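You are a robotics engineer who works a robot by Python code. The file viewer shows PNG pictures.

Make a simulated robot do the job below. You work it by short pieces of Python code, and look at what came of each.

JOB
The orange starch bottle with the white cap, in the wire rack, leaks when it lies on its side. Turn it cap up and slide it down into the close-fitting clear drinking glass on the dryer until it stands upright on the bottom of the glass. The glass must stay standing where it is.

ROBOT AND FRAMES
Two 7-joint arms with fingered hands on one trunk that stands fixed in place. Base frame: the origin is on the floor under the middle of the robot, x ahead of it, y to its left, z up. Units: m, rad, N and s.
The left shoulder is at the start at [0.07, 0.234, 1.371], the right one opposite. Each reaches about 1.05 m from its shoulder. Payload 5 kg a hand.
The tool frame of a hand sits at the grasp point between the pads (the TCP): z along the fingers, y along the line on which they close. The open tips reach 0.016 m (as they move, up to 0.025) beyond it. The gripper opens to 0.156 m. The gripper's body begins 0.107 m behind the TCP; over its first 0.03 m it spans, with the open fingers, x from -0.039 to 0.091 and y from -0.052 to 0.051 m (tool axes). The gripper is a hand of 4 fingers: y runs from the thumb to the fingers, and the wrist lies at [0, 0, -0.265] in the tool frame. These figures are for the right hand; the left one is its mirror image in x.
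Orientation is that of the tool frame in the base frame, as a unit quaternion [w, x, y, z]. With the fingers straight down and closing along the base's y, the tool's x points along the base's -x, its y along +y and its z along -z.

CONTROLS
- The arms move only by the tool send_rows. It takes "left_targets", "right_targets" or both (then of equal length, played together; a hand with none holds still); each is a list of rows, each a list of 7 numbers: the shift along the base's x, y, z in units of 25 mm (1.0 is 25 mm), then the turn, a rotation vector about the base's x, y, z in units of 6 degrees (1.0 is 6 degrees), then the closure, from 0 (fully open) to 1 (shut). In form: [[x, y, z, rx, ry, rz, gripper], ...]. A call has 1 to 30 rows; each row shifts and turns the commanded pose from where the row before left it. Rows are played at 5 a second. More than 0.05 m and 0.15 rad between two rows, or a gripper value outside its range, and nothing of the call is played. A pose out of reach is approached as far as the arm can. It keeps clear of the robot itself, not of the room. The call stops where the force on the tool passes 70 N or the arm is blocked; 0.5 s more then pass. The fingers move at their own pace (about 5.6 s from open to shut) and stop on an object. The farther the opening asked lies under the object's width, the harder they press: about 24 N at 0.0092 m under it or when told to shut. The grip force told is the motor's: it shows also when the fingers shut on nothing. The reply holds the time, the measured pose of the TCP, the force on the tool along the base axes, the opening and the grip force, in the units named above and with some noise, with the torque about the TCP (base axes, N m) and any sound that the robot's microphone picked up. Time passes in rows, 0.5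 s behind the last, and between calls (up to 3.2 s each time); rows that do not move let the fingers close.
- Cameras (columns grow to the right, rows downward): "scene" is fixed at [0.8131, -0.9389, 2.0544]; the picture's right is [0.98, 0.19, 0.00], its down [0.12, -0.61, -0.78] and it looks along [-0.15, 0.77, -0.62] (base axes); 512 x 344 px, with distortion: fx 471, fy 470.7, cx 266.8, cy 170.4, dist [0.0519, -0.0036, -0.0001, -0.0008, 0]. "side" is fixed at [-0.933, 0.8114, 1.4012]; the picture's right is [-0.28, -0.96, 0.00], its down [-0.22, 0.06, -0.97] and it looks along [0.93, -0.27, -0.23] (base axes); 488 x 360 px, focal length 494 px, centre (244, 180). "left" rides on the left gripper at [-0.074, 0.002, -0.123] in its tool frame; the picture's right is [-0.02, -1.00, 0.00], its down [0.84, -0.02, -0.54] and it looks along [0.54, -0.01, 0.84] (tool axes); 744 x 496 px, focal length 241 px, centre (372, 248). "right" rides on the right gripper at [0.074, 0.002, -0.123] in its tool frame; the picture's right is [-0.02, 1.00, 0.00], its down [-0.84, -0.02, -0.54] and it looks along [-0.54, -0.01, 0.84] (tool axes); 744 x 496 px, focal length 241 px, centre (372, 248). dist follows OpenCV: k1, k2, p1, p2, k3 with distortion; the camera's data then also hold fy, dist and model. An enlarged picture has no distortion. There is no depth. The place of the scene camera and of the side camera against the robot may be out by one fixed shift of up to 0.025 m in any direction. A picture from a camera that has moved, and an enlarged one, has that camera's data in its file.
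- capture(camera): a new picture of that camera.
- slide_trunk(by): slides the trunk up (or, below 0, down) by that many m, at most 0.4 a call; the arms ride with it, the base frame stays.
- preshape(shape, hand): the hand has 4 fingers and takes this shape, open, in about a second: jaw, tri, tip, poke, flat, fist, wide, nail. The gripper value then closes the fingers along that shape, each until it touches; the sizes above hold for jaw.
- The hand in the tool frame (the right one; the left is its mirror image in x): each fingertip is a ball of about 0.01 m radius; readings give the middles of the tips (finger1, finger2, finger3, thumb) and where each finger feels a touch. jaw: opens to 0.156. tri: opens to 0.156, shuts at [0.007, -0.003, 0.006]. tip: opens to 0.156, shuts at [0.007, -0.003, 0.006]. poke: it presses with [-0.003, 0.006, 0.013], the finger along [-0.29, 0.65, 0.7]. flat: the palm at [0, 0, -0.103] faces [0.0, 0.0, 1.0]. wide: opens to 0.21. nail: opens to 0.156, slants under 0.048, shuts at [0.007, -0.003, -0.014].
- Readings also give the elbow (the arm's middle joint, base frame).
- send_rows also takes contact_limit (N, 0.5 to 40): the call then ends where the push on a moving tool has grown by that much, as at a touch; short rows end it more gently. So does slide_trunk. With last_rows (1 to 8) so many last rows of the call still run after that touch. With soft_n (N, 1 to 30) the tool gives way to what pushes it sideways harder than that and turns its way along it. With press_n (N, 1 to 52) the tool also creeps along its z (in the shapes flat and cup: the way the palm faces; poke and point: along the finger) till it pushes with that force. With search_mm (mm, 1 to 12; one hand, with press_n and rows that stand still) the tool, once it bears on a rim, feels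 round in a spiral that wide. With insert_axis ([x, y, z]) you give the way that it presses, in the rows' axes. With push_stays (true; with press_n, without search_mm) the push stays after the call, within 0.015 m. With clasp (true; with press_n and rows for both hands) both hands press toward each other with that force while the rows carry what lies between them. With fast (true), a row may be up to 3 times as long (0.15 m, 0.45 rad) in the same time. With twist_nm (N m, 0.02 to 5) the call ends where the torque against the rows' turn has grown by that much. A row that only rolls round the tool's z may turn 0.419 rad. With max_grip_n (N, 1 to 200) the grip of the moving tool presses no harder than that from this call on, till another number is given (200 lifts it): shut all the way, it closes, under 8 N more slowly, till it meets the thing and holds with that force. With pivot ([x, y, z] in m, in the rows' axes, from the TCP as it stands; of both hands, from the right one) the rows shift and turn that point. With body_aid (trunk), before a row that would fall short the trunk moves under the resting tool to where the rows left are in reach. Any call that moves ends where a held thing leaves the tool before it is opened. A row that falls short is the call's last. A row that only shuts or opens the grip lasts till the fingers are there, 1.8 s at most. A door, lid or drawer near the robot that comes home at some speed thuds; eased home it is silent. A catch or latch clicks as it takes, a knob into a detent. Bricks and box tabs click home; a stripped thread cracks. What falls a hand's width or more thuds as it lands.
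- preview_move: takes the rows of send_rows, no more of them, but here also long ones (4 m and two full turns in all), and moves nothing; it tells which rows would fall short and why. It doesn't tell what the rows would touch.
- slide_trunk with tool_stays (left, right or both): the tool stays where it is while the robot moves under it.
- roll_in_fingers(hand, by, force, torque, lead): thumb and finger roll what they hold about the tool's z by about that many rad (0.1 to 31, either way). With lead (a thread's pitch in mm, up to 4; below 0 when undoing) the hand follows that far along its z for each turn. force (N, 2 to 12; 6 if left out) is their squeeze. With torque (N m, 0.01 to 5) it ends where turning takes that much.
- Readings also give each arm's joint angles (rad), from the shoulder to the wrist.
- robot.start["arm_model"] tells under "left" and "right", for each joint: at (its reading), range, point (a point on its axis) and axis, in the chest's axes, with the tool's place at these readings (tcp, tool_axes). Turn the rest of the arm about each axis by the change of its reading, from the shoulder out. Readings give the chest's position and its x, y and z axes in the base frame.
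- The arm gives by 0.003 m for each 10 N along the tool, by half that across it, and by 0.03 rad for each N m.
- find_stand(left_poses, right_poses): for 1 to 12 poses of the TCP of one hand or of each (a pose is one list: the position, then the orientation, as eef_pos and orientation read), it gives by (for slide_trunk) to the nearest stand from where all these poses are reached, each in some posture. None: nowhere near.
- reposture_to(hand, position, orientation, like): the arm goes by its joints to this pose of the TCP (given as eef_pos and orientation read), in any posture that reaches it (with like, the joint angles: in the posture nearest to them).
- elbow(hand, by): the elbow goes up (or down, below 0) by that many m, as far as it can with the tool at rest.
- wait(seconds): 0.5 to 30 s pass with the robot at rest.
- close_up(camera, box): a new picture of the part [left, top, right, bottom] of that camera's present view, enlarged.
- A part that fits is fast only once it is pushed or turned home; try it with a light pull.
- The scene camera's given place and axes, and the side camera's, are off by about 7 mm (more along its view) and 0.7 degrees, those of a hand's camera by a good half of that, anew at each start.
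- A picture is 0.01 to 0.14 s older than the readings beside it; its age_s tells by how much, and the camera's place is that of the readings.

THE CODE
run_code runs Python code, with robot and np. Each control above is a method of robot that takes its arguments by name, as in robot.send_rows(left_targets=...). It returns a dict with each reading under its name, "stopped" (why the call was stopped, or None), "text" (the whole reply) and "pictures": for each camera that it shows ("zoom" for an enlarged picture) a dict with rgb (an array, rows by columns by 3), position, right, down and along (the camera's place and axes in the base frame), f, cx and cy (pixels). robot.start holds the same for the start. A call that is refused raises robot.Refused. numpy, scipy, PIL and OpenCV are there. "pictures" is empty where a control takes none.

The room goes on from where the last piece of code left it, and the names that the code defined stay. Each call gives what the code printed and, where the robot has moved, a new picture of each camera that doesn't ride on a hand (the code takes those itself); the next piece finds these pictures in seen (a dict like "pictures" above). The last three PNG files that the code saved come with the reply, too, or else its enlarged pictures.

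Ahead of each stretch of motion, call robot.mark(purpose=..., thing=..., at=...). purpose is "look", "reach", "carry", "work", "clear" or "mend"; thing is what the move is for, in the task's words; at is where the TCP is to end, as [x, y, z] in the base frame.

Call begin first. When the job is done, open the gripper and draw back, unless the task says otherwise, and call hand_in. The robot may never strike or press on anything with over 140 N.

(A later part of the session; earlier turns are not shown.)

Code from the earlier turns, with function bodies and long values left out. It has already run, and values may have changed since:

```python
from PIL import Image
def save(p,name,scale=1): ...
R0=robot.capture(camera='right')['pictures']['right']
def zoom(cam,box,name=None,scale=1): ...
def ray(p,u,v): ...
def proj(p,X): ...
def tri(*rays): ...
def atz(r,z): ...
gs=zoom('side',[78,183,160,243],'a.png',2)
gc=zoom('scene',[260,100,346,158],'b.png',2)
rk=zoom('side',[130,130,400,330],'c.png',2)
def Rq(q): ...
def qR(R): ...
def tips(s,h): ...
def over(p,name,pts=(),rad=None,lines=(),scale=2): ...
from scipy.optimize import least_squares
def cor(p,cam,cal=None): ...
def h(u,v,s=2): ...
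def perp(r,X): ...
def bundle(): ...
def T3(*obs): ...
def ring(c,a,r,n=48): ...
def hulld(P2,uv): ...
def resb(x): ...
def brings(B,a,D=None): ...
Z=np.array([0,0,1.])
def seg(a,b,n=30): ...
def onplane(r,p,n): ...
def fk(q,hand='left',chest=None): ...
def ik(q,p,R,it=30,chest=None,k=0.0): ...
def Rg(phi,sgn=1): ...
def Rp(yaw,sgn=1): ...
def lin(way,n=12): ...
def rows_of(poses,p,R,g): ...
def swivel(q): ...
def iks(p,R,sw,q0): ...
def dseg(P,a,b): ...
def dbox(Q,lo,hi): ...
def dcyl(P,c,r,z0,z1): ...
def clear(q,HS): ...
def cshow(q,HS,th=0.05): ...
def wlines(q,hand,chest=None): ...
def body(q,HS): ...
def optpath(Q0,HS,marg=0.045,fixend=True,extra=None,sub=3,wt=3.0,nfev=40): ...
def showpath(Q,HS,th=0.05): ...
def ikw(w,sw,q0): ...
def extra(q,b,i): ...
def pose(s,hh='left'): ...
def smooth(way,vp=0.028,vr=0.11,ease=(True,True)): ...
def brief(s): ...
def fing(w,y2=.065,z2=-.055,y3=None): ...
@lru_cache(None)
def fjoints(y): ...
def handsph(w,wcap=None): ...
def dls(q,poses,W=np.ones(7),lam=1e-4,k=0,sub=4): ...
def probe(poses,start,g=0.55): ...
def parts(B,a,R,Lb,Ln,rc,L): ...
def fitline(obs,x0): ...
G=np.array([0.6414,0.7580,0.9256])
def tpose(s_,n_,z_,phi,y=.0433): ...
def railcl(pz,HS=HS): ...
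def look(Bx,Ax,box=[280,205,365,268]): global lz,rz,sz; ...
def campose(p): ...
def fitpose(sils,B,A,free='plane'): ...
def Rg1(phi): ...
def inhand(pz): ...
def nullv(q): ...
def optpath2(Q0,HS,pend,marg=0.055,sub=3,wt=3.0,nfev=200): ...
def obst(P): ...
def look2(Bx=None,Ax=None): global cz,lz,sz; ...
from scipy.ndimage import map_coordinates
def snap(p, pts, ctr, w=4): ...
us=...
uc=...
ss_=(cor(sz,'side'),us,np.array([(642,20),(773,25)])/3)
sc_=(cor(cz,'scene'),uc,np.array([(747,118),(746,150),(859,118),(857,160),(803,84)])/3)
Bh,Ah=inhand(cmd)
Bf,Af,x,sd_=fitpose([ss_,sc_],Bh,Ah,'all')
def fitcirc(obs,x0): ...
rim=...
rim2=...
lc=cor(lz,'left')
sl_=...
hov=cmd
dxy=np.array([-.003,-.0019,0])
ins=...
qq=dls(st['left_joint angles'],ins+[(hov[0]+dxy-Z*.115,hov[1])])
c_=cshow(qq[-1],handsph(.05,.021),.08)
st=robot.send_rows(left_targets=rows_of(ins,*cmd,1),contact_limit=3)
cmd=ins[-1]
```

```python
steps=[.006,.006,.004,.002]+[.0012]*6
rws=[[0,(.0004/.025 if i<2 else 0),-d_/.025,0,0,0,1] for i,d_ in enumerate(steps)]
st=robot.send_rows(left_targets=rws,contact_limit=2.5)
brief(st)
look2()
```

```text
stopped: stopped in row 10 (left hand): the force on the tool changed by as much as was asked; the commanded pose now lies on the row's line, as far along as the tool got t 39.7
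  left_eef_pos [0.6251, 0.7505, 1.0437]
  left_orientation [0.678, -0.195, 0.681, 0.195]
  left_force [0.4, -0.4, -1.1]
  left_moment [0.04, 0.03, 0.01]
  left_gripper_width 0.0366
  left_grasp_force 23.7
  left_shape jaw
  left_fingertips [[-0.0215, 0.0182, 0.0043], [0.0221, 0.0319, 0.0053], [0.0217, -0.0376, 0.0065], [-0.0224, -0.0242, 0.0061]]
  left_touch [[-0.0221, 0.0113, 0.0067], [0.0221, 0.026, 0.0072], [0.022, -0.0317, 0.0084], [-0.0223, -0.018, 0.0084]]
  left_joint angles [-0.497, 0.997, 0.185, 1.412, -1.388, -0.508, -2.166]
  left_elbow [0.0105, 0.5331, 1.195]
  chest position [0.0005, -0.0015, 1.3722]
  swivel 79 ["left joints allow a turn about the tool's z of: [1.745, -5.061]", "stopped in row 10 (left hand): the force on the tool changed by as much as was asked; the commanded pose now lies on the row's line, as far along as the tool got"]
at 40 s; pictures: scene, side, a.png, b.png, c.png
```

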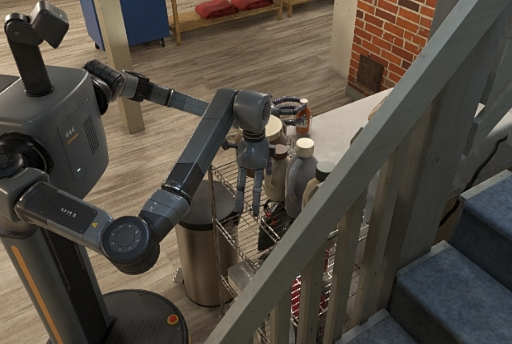

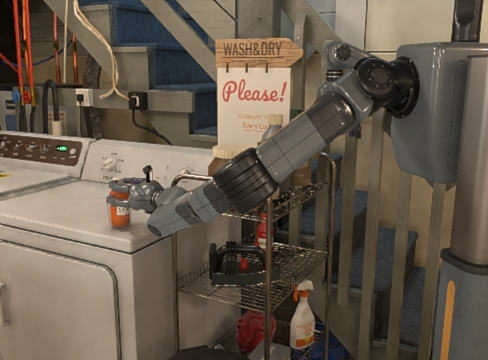

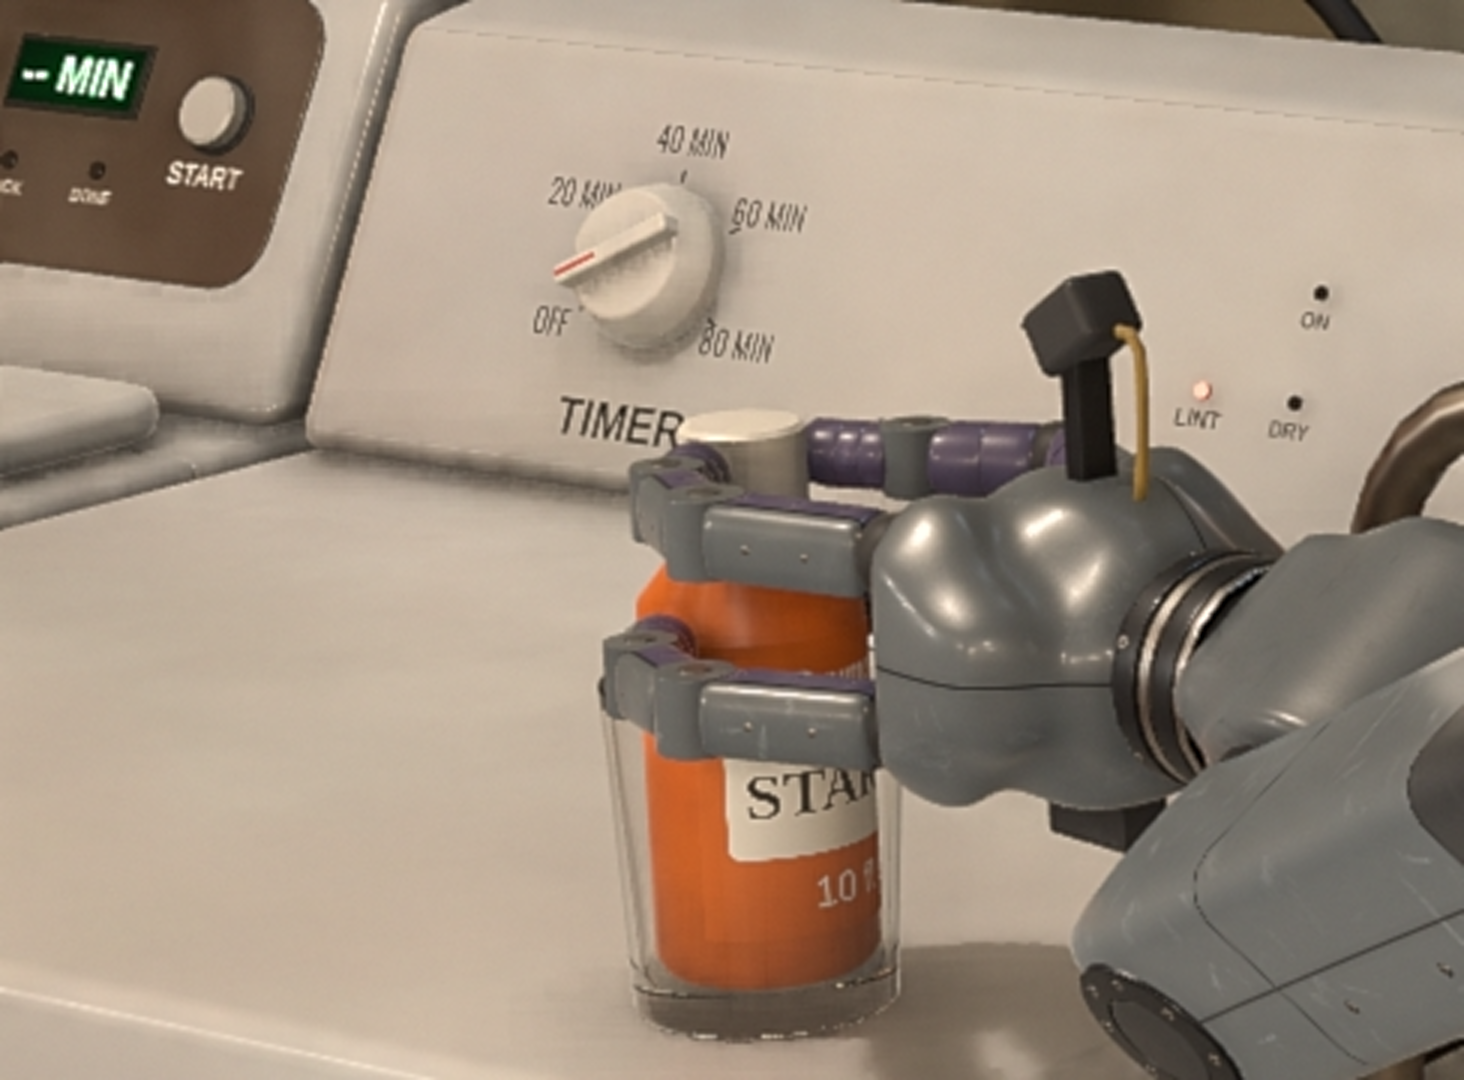

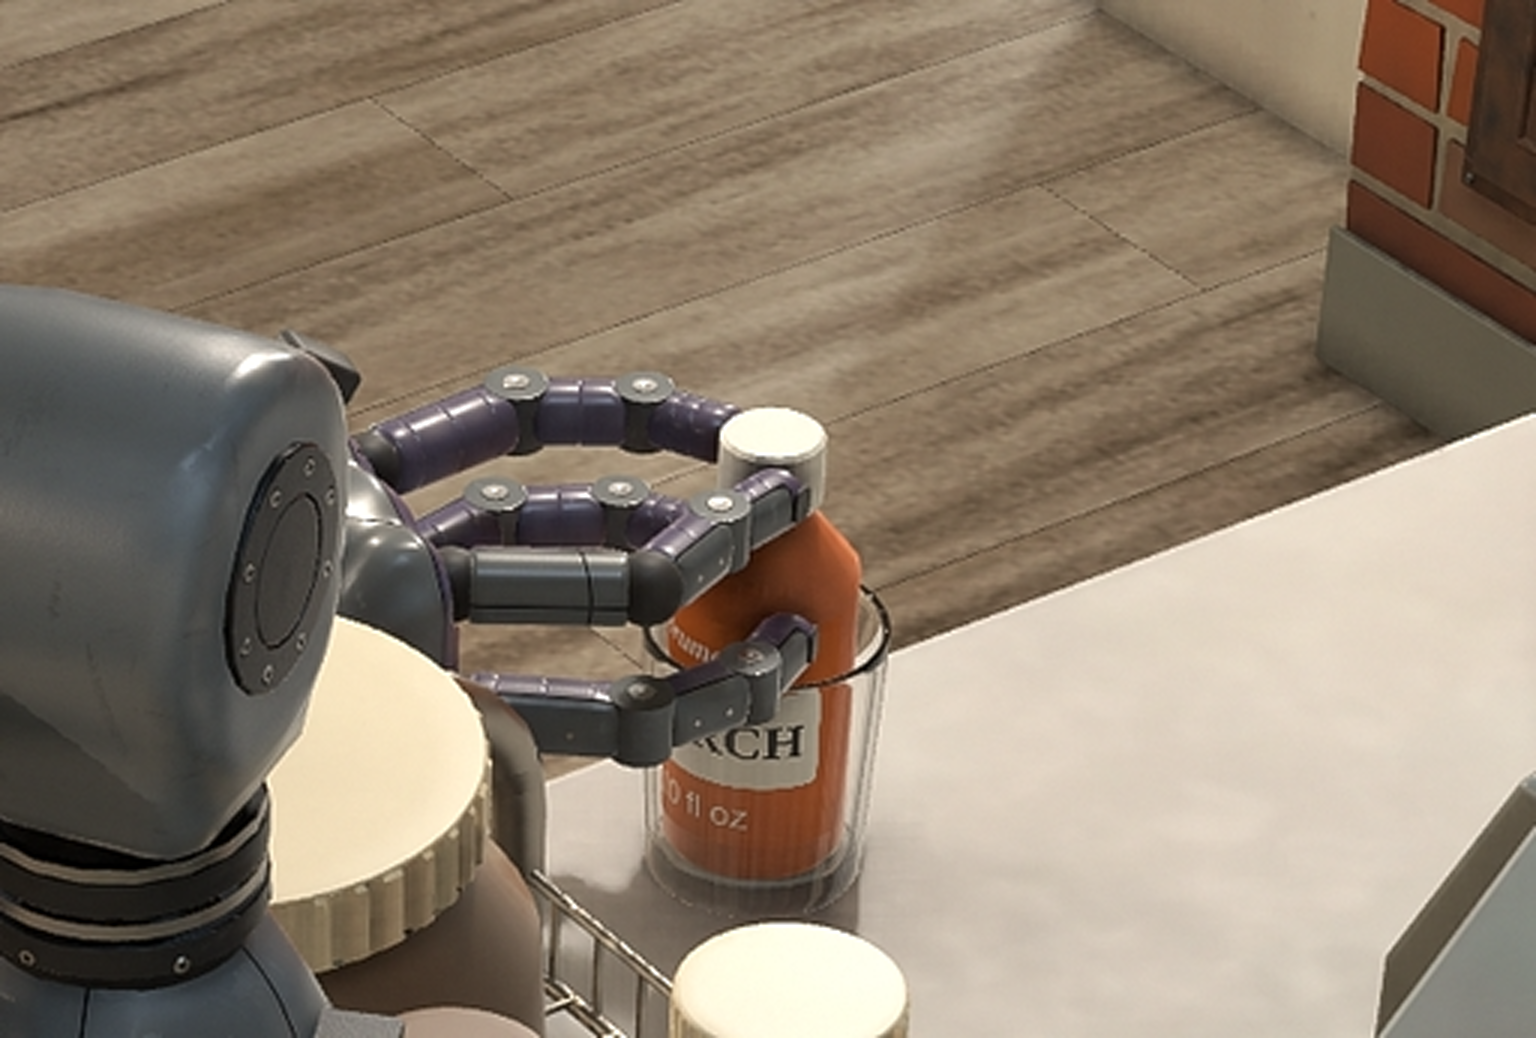

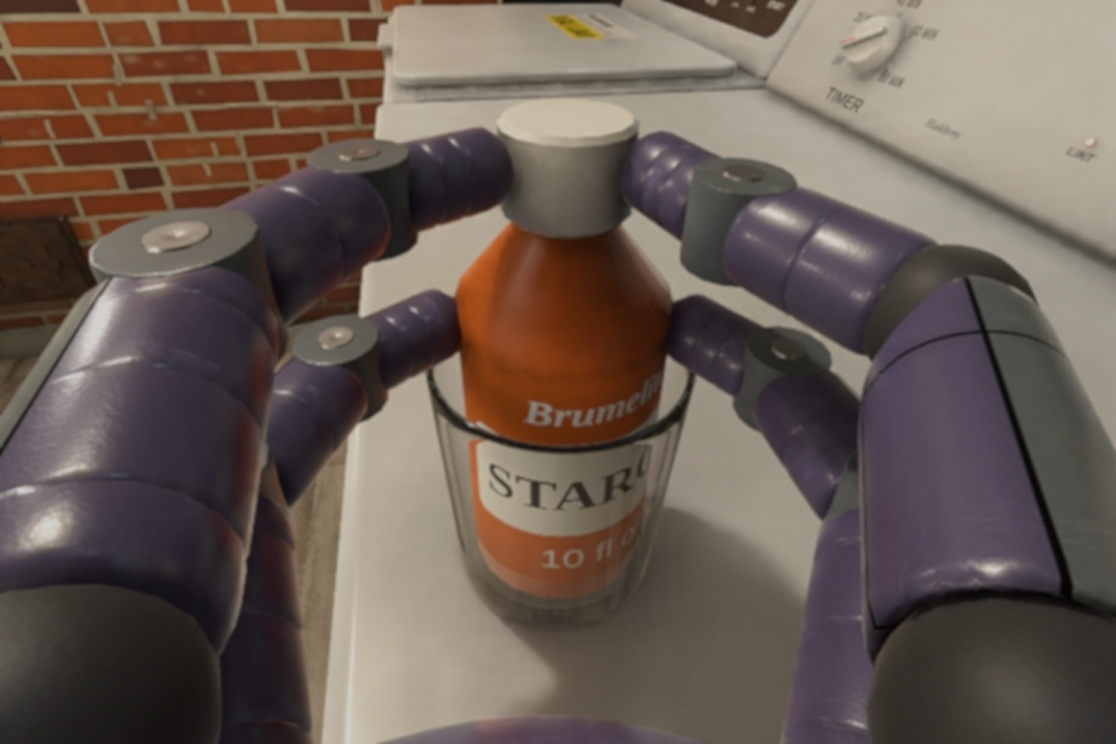

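```python
p_,R_=pose(st); R_=hov[1]
back=[(p_-R_[:,2]*b_+Z*u_,R_) for b_,u_ in ((.002,.004),(.008,.012),(.018,.022),(.034,.034),(.054,.047),(.076,.06),(.097,.072),(.113,.081),(.122,.086))]
robot.mark(purpose='clear',thing='orange starch bottle',at=[float(v) for v in back[-1][0]])
qq=dls(st['left_joint angles'],back); print([cshow(q,handsph(.09),.06) for q in qq[::2]])
pv=robot.preview_move(left_targets=rows_of(back,p_,R_,0))['text']; print(pv)
st=robot.send_rows(left_targets=[[0,0,0,0,0,0,.48]]*2)
brief(st)
ft=np.abs(np.array(st['left_fingertips'])[:,1])
if ft.min()>.047 and pv.startswith('every') and st['left_grasp_force']<1:
    st=robot.send_rows(left_targets=rows_of(back,p_,R_,0.1)); brief(st)
look2(G,Z)
```

```text
[{'top': (0.058, 67), 'hoop': (0.047, 67), 'glass': (0.013, 76)}, {'top': (0.053, 68), 'hoop': (0.038, 68), 'glass': (0.032, 76)}, {'hoop': (0.025, 68)}, {'hoop': (0.032, 70)}, {'hoop': (0.038, 73)}]
every row is in reach
left fingertips at the last pose, as now bent (base frame): [[0.515, 0.703, 1.152], [0.508, 0.715, 1.108], [0.546, 0.656, 1.108], [0.538, 0.668, 1.152]]
stopped: None t 41.2
  left_eef_pos [0.624, 0.7499, 1.0447]
  left_orientation [0.679, -0.195, 0.68, 0.195]
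  left_force [0.4, 0.5, 0.2]
  left_mean force [-0.03, -0.08, -0.44]
  left_moment [0.01, 0.01, 0.03]
  left_gripper_width 0.0812
  left_grasp_force 0.1
  left_shape jaw
  left_fingertips [[-0.0213, 0.0507, 0.0056], [0.0217, 0.0498, 0.0051], [0.0224, -0.0509, 0.0061], [-0.0219, -0.05, 0.005]]
  left_joint angles [-0.497, 0.997, 0.185, 1.41, -1.389, -0.51, -2.164]
  left_elbow [0.0105, 0.5331, 1.195]
  chest position [0.0007, 0.0009, 1.371]
  swivel 79 ["left joints allow a turn about the tool's z of: [1.745, -5.061]"]
stopped: None t 43.6
  left_eef_pos [0.5197, 0.6832, 1.1321]
  left_orientation [0.679, -0.195, 0.68, 0.195]
  left_force [-0.4, 0.0, 0.8]
  left_moment [0.02, 0.03, 0.06]
  left_gripper_width 0.1412
  left_grasp_force 0.0
  left_shape jaw
  left_fingertips [[-0.0214, 0.0799, 0.0067], [0.0214, 0.0789, 0.007], [0.0219, -0.0798, 0.006], [-0.0222, -0.0798, 0.0059]]
  left_joint angles [-0.935, 0.714, 0.611, 1.936, -1.187, -0.452, -2.541]
  left_elbow [-0.1169, 0.4804, 1.1991]
  chest position [-0.0005, 0.0002, 1.3715]
  swivel 71 ["left joints allow a turn about the tool's z of: [0.524, -5.236]"]
at 44 s; pictures: scene, side, a.png, b.png, c.png
```

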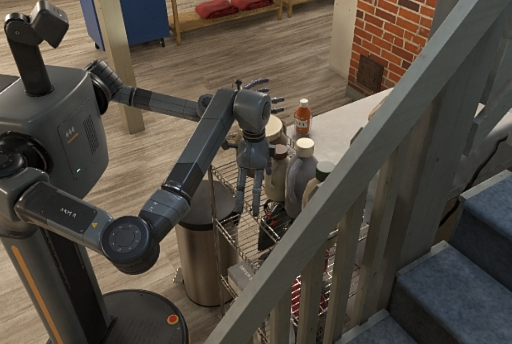

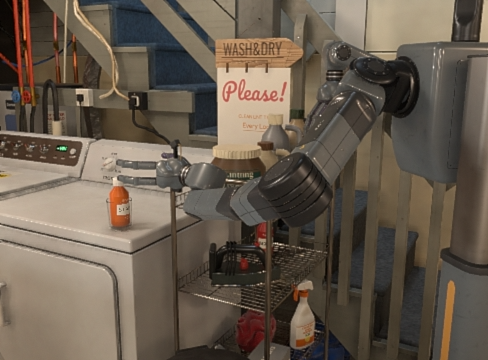

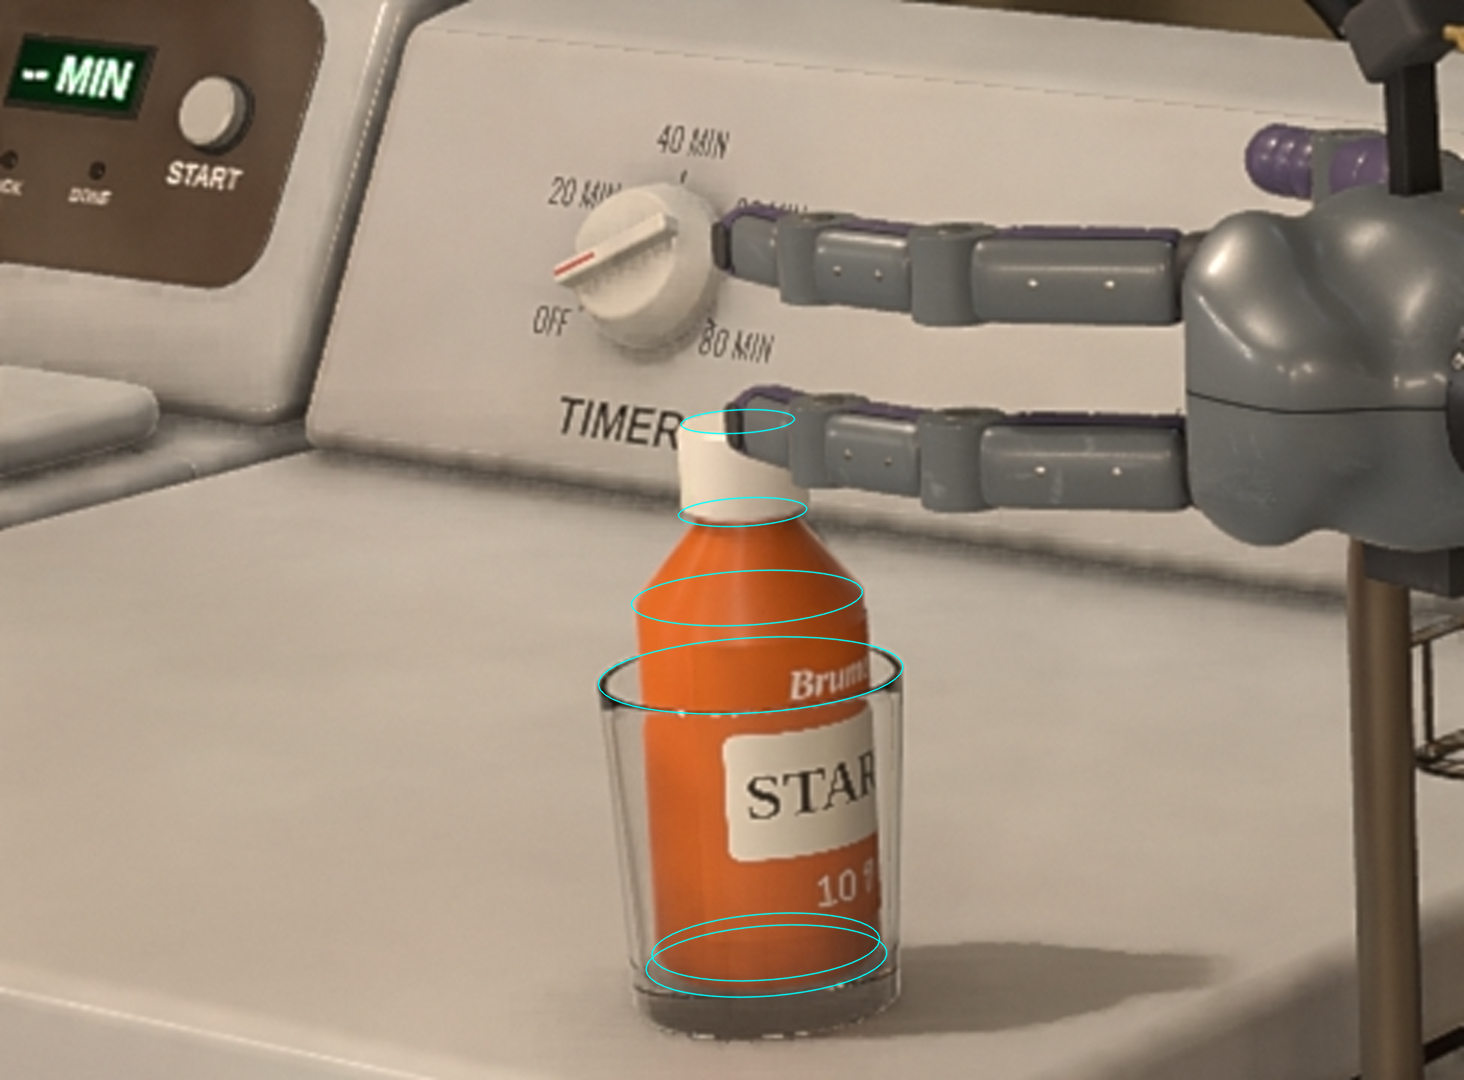

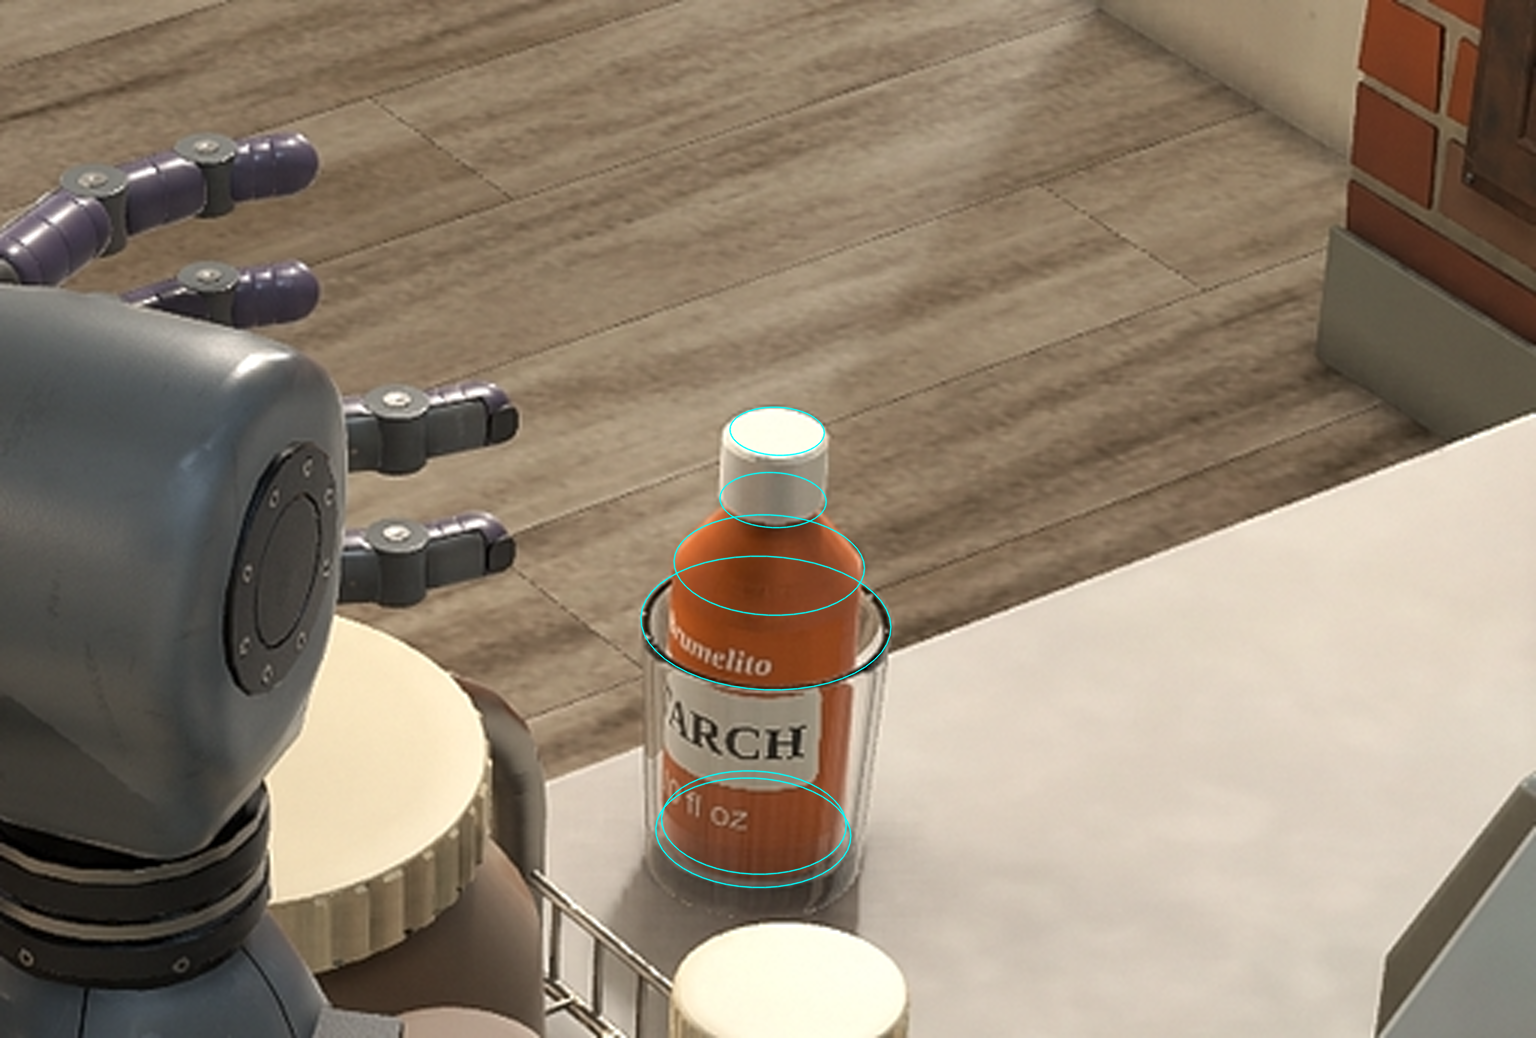

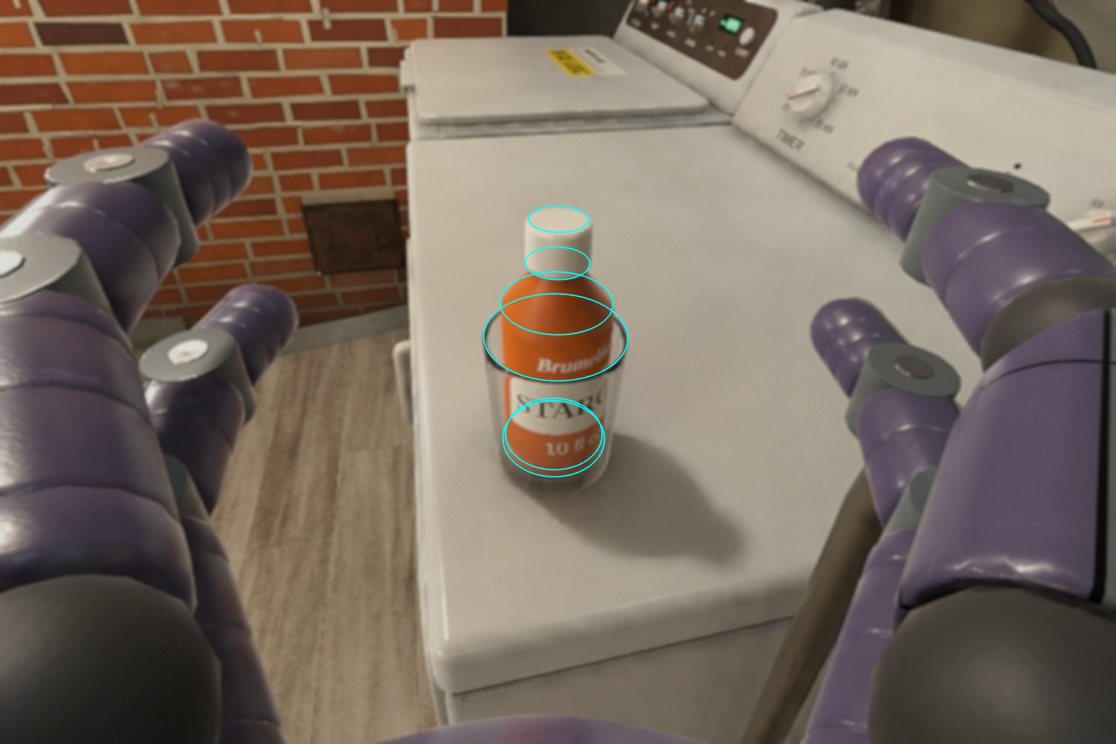

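```python
Re=robot.capture(camera='right')['pictures']['right']
Image.fromarray(np.hstack([R0['rgb'],Re['rgb']])).save('a.png')
ir_e=zoom('side',[130,130,400,330]); Image.fromarray(np.hstack([rk['rgb'],ir_e['rgb']])).resize((1464,540)).save('b.png')
print(cshow(st['left_joint angles'],handsph(.141),.15))
```

```text
{'top': (0.09, 76), 'hoop': (0.024, 74), 'jar': (0.09, 68), 'chest': (0.141, 0), 'glass': (0.146, 89)}
at 44 s; pictures: a.png, b.png
```

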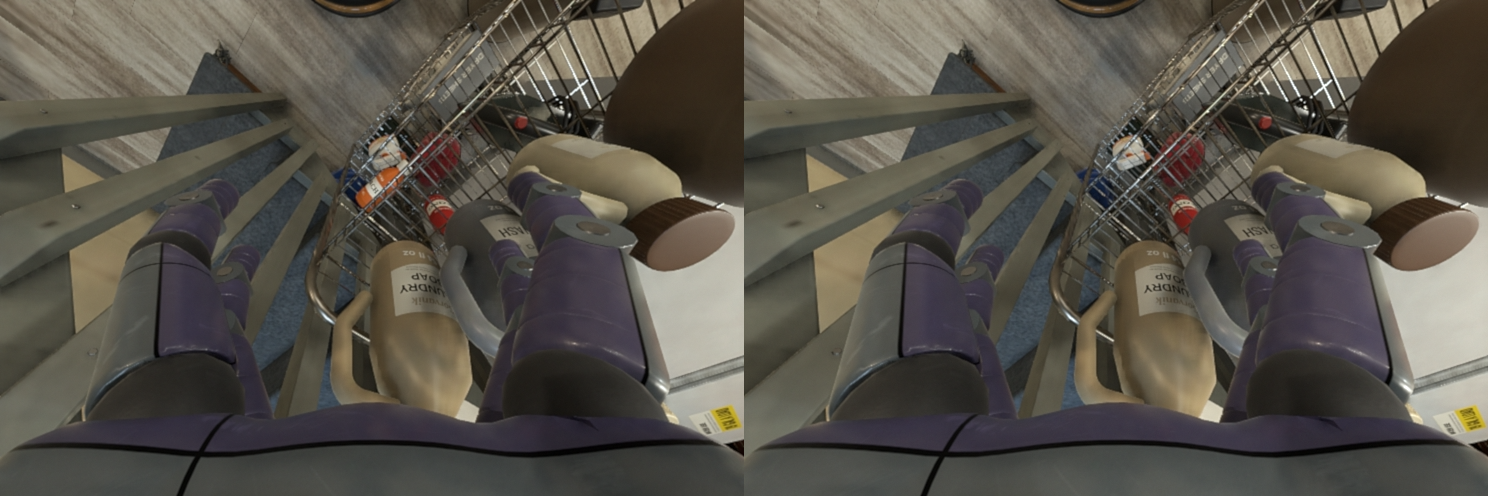

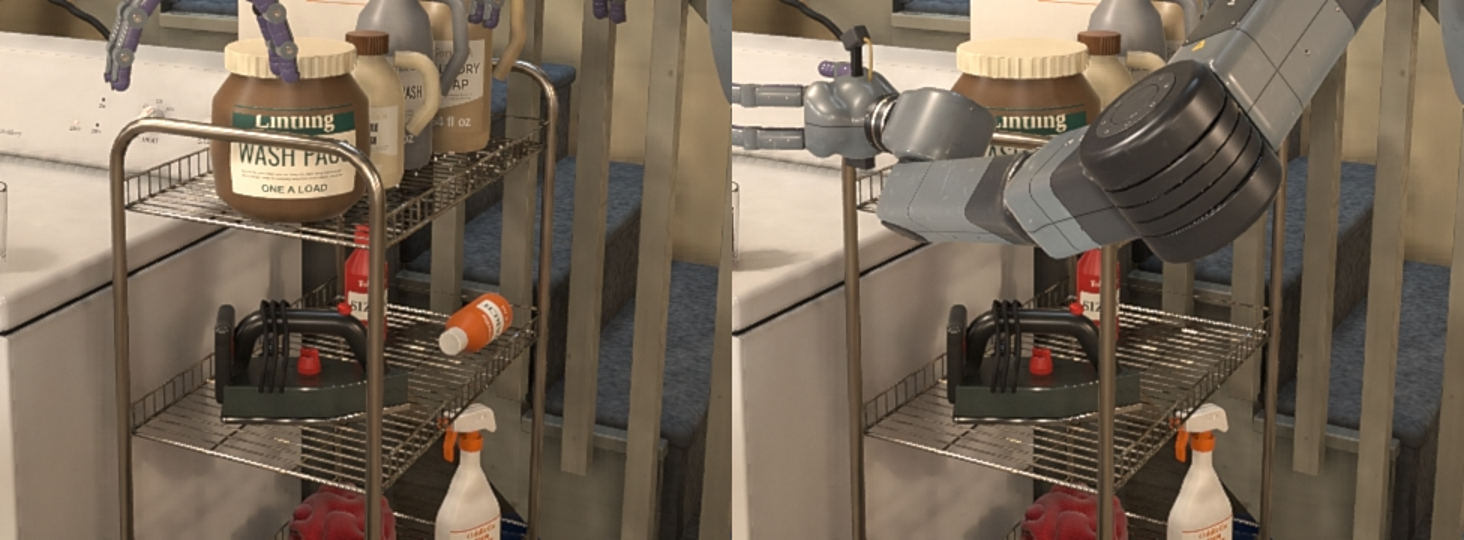

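Request:
hand_in()

```text
Handed in.
```

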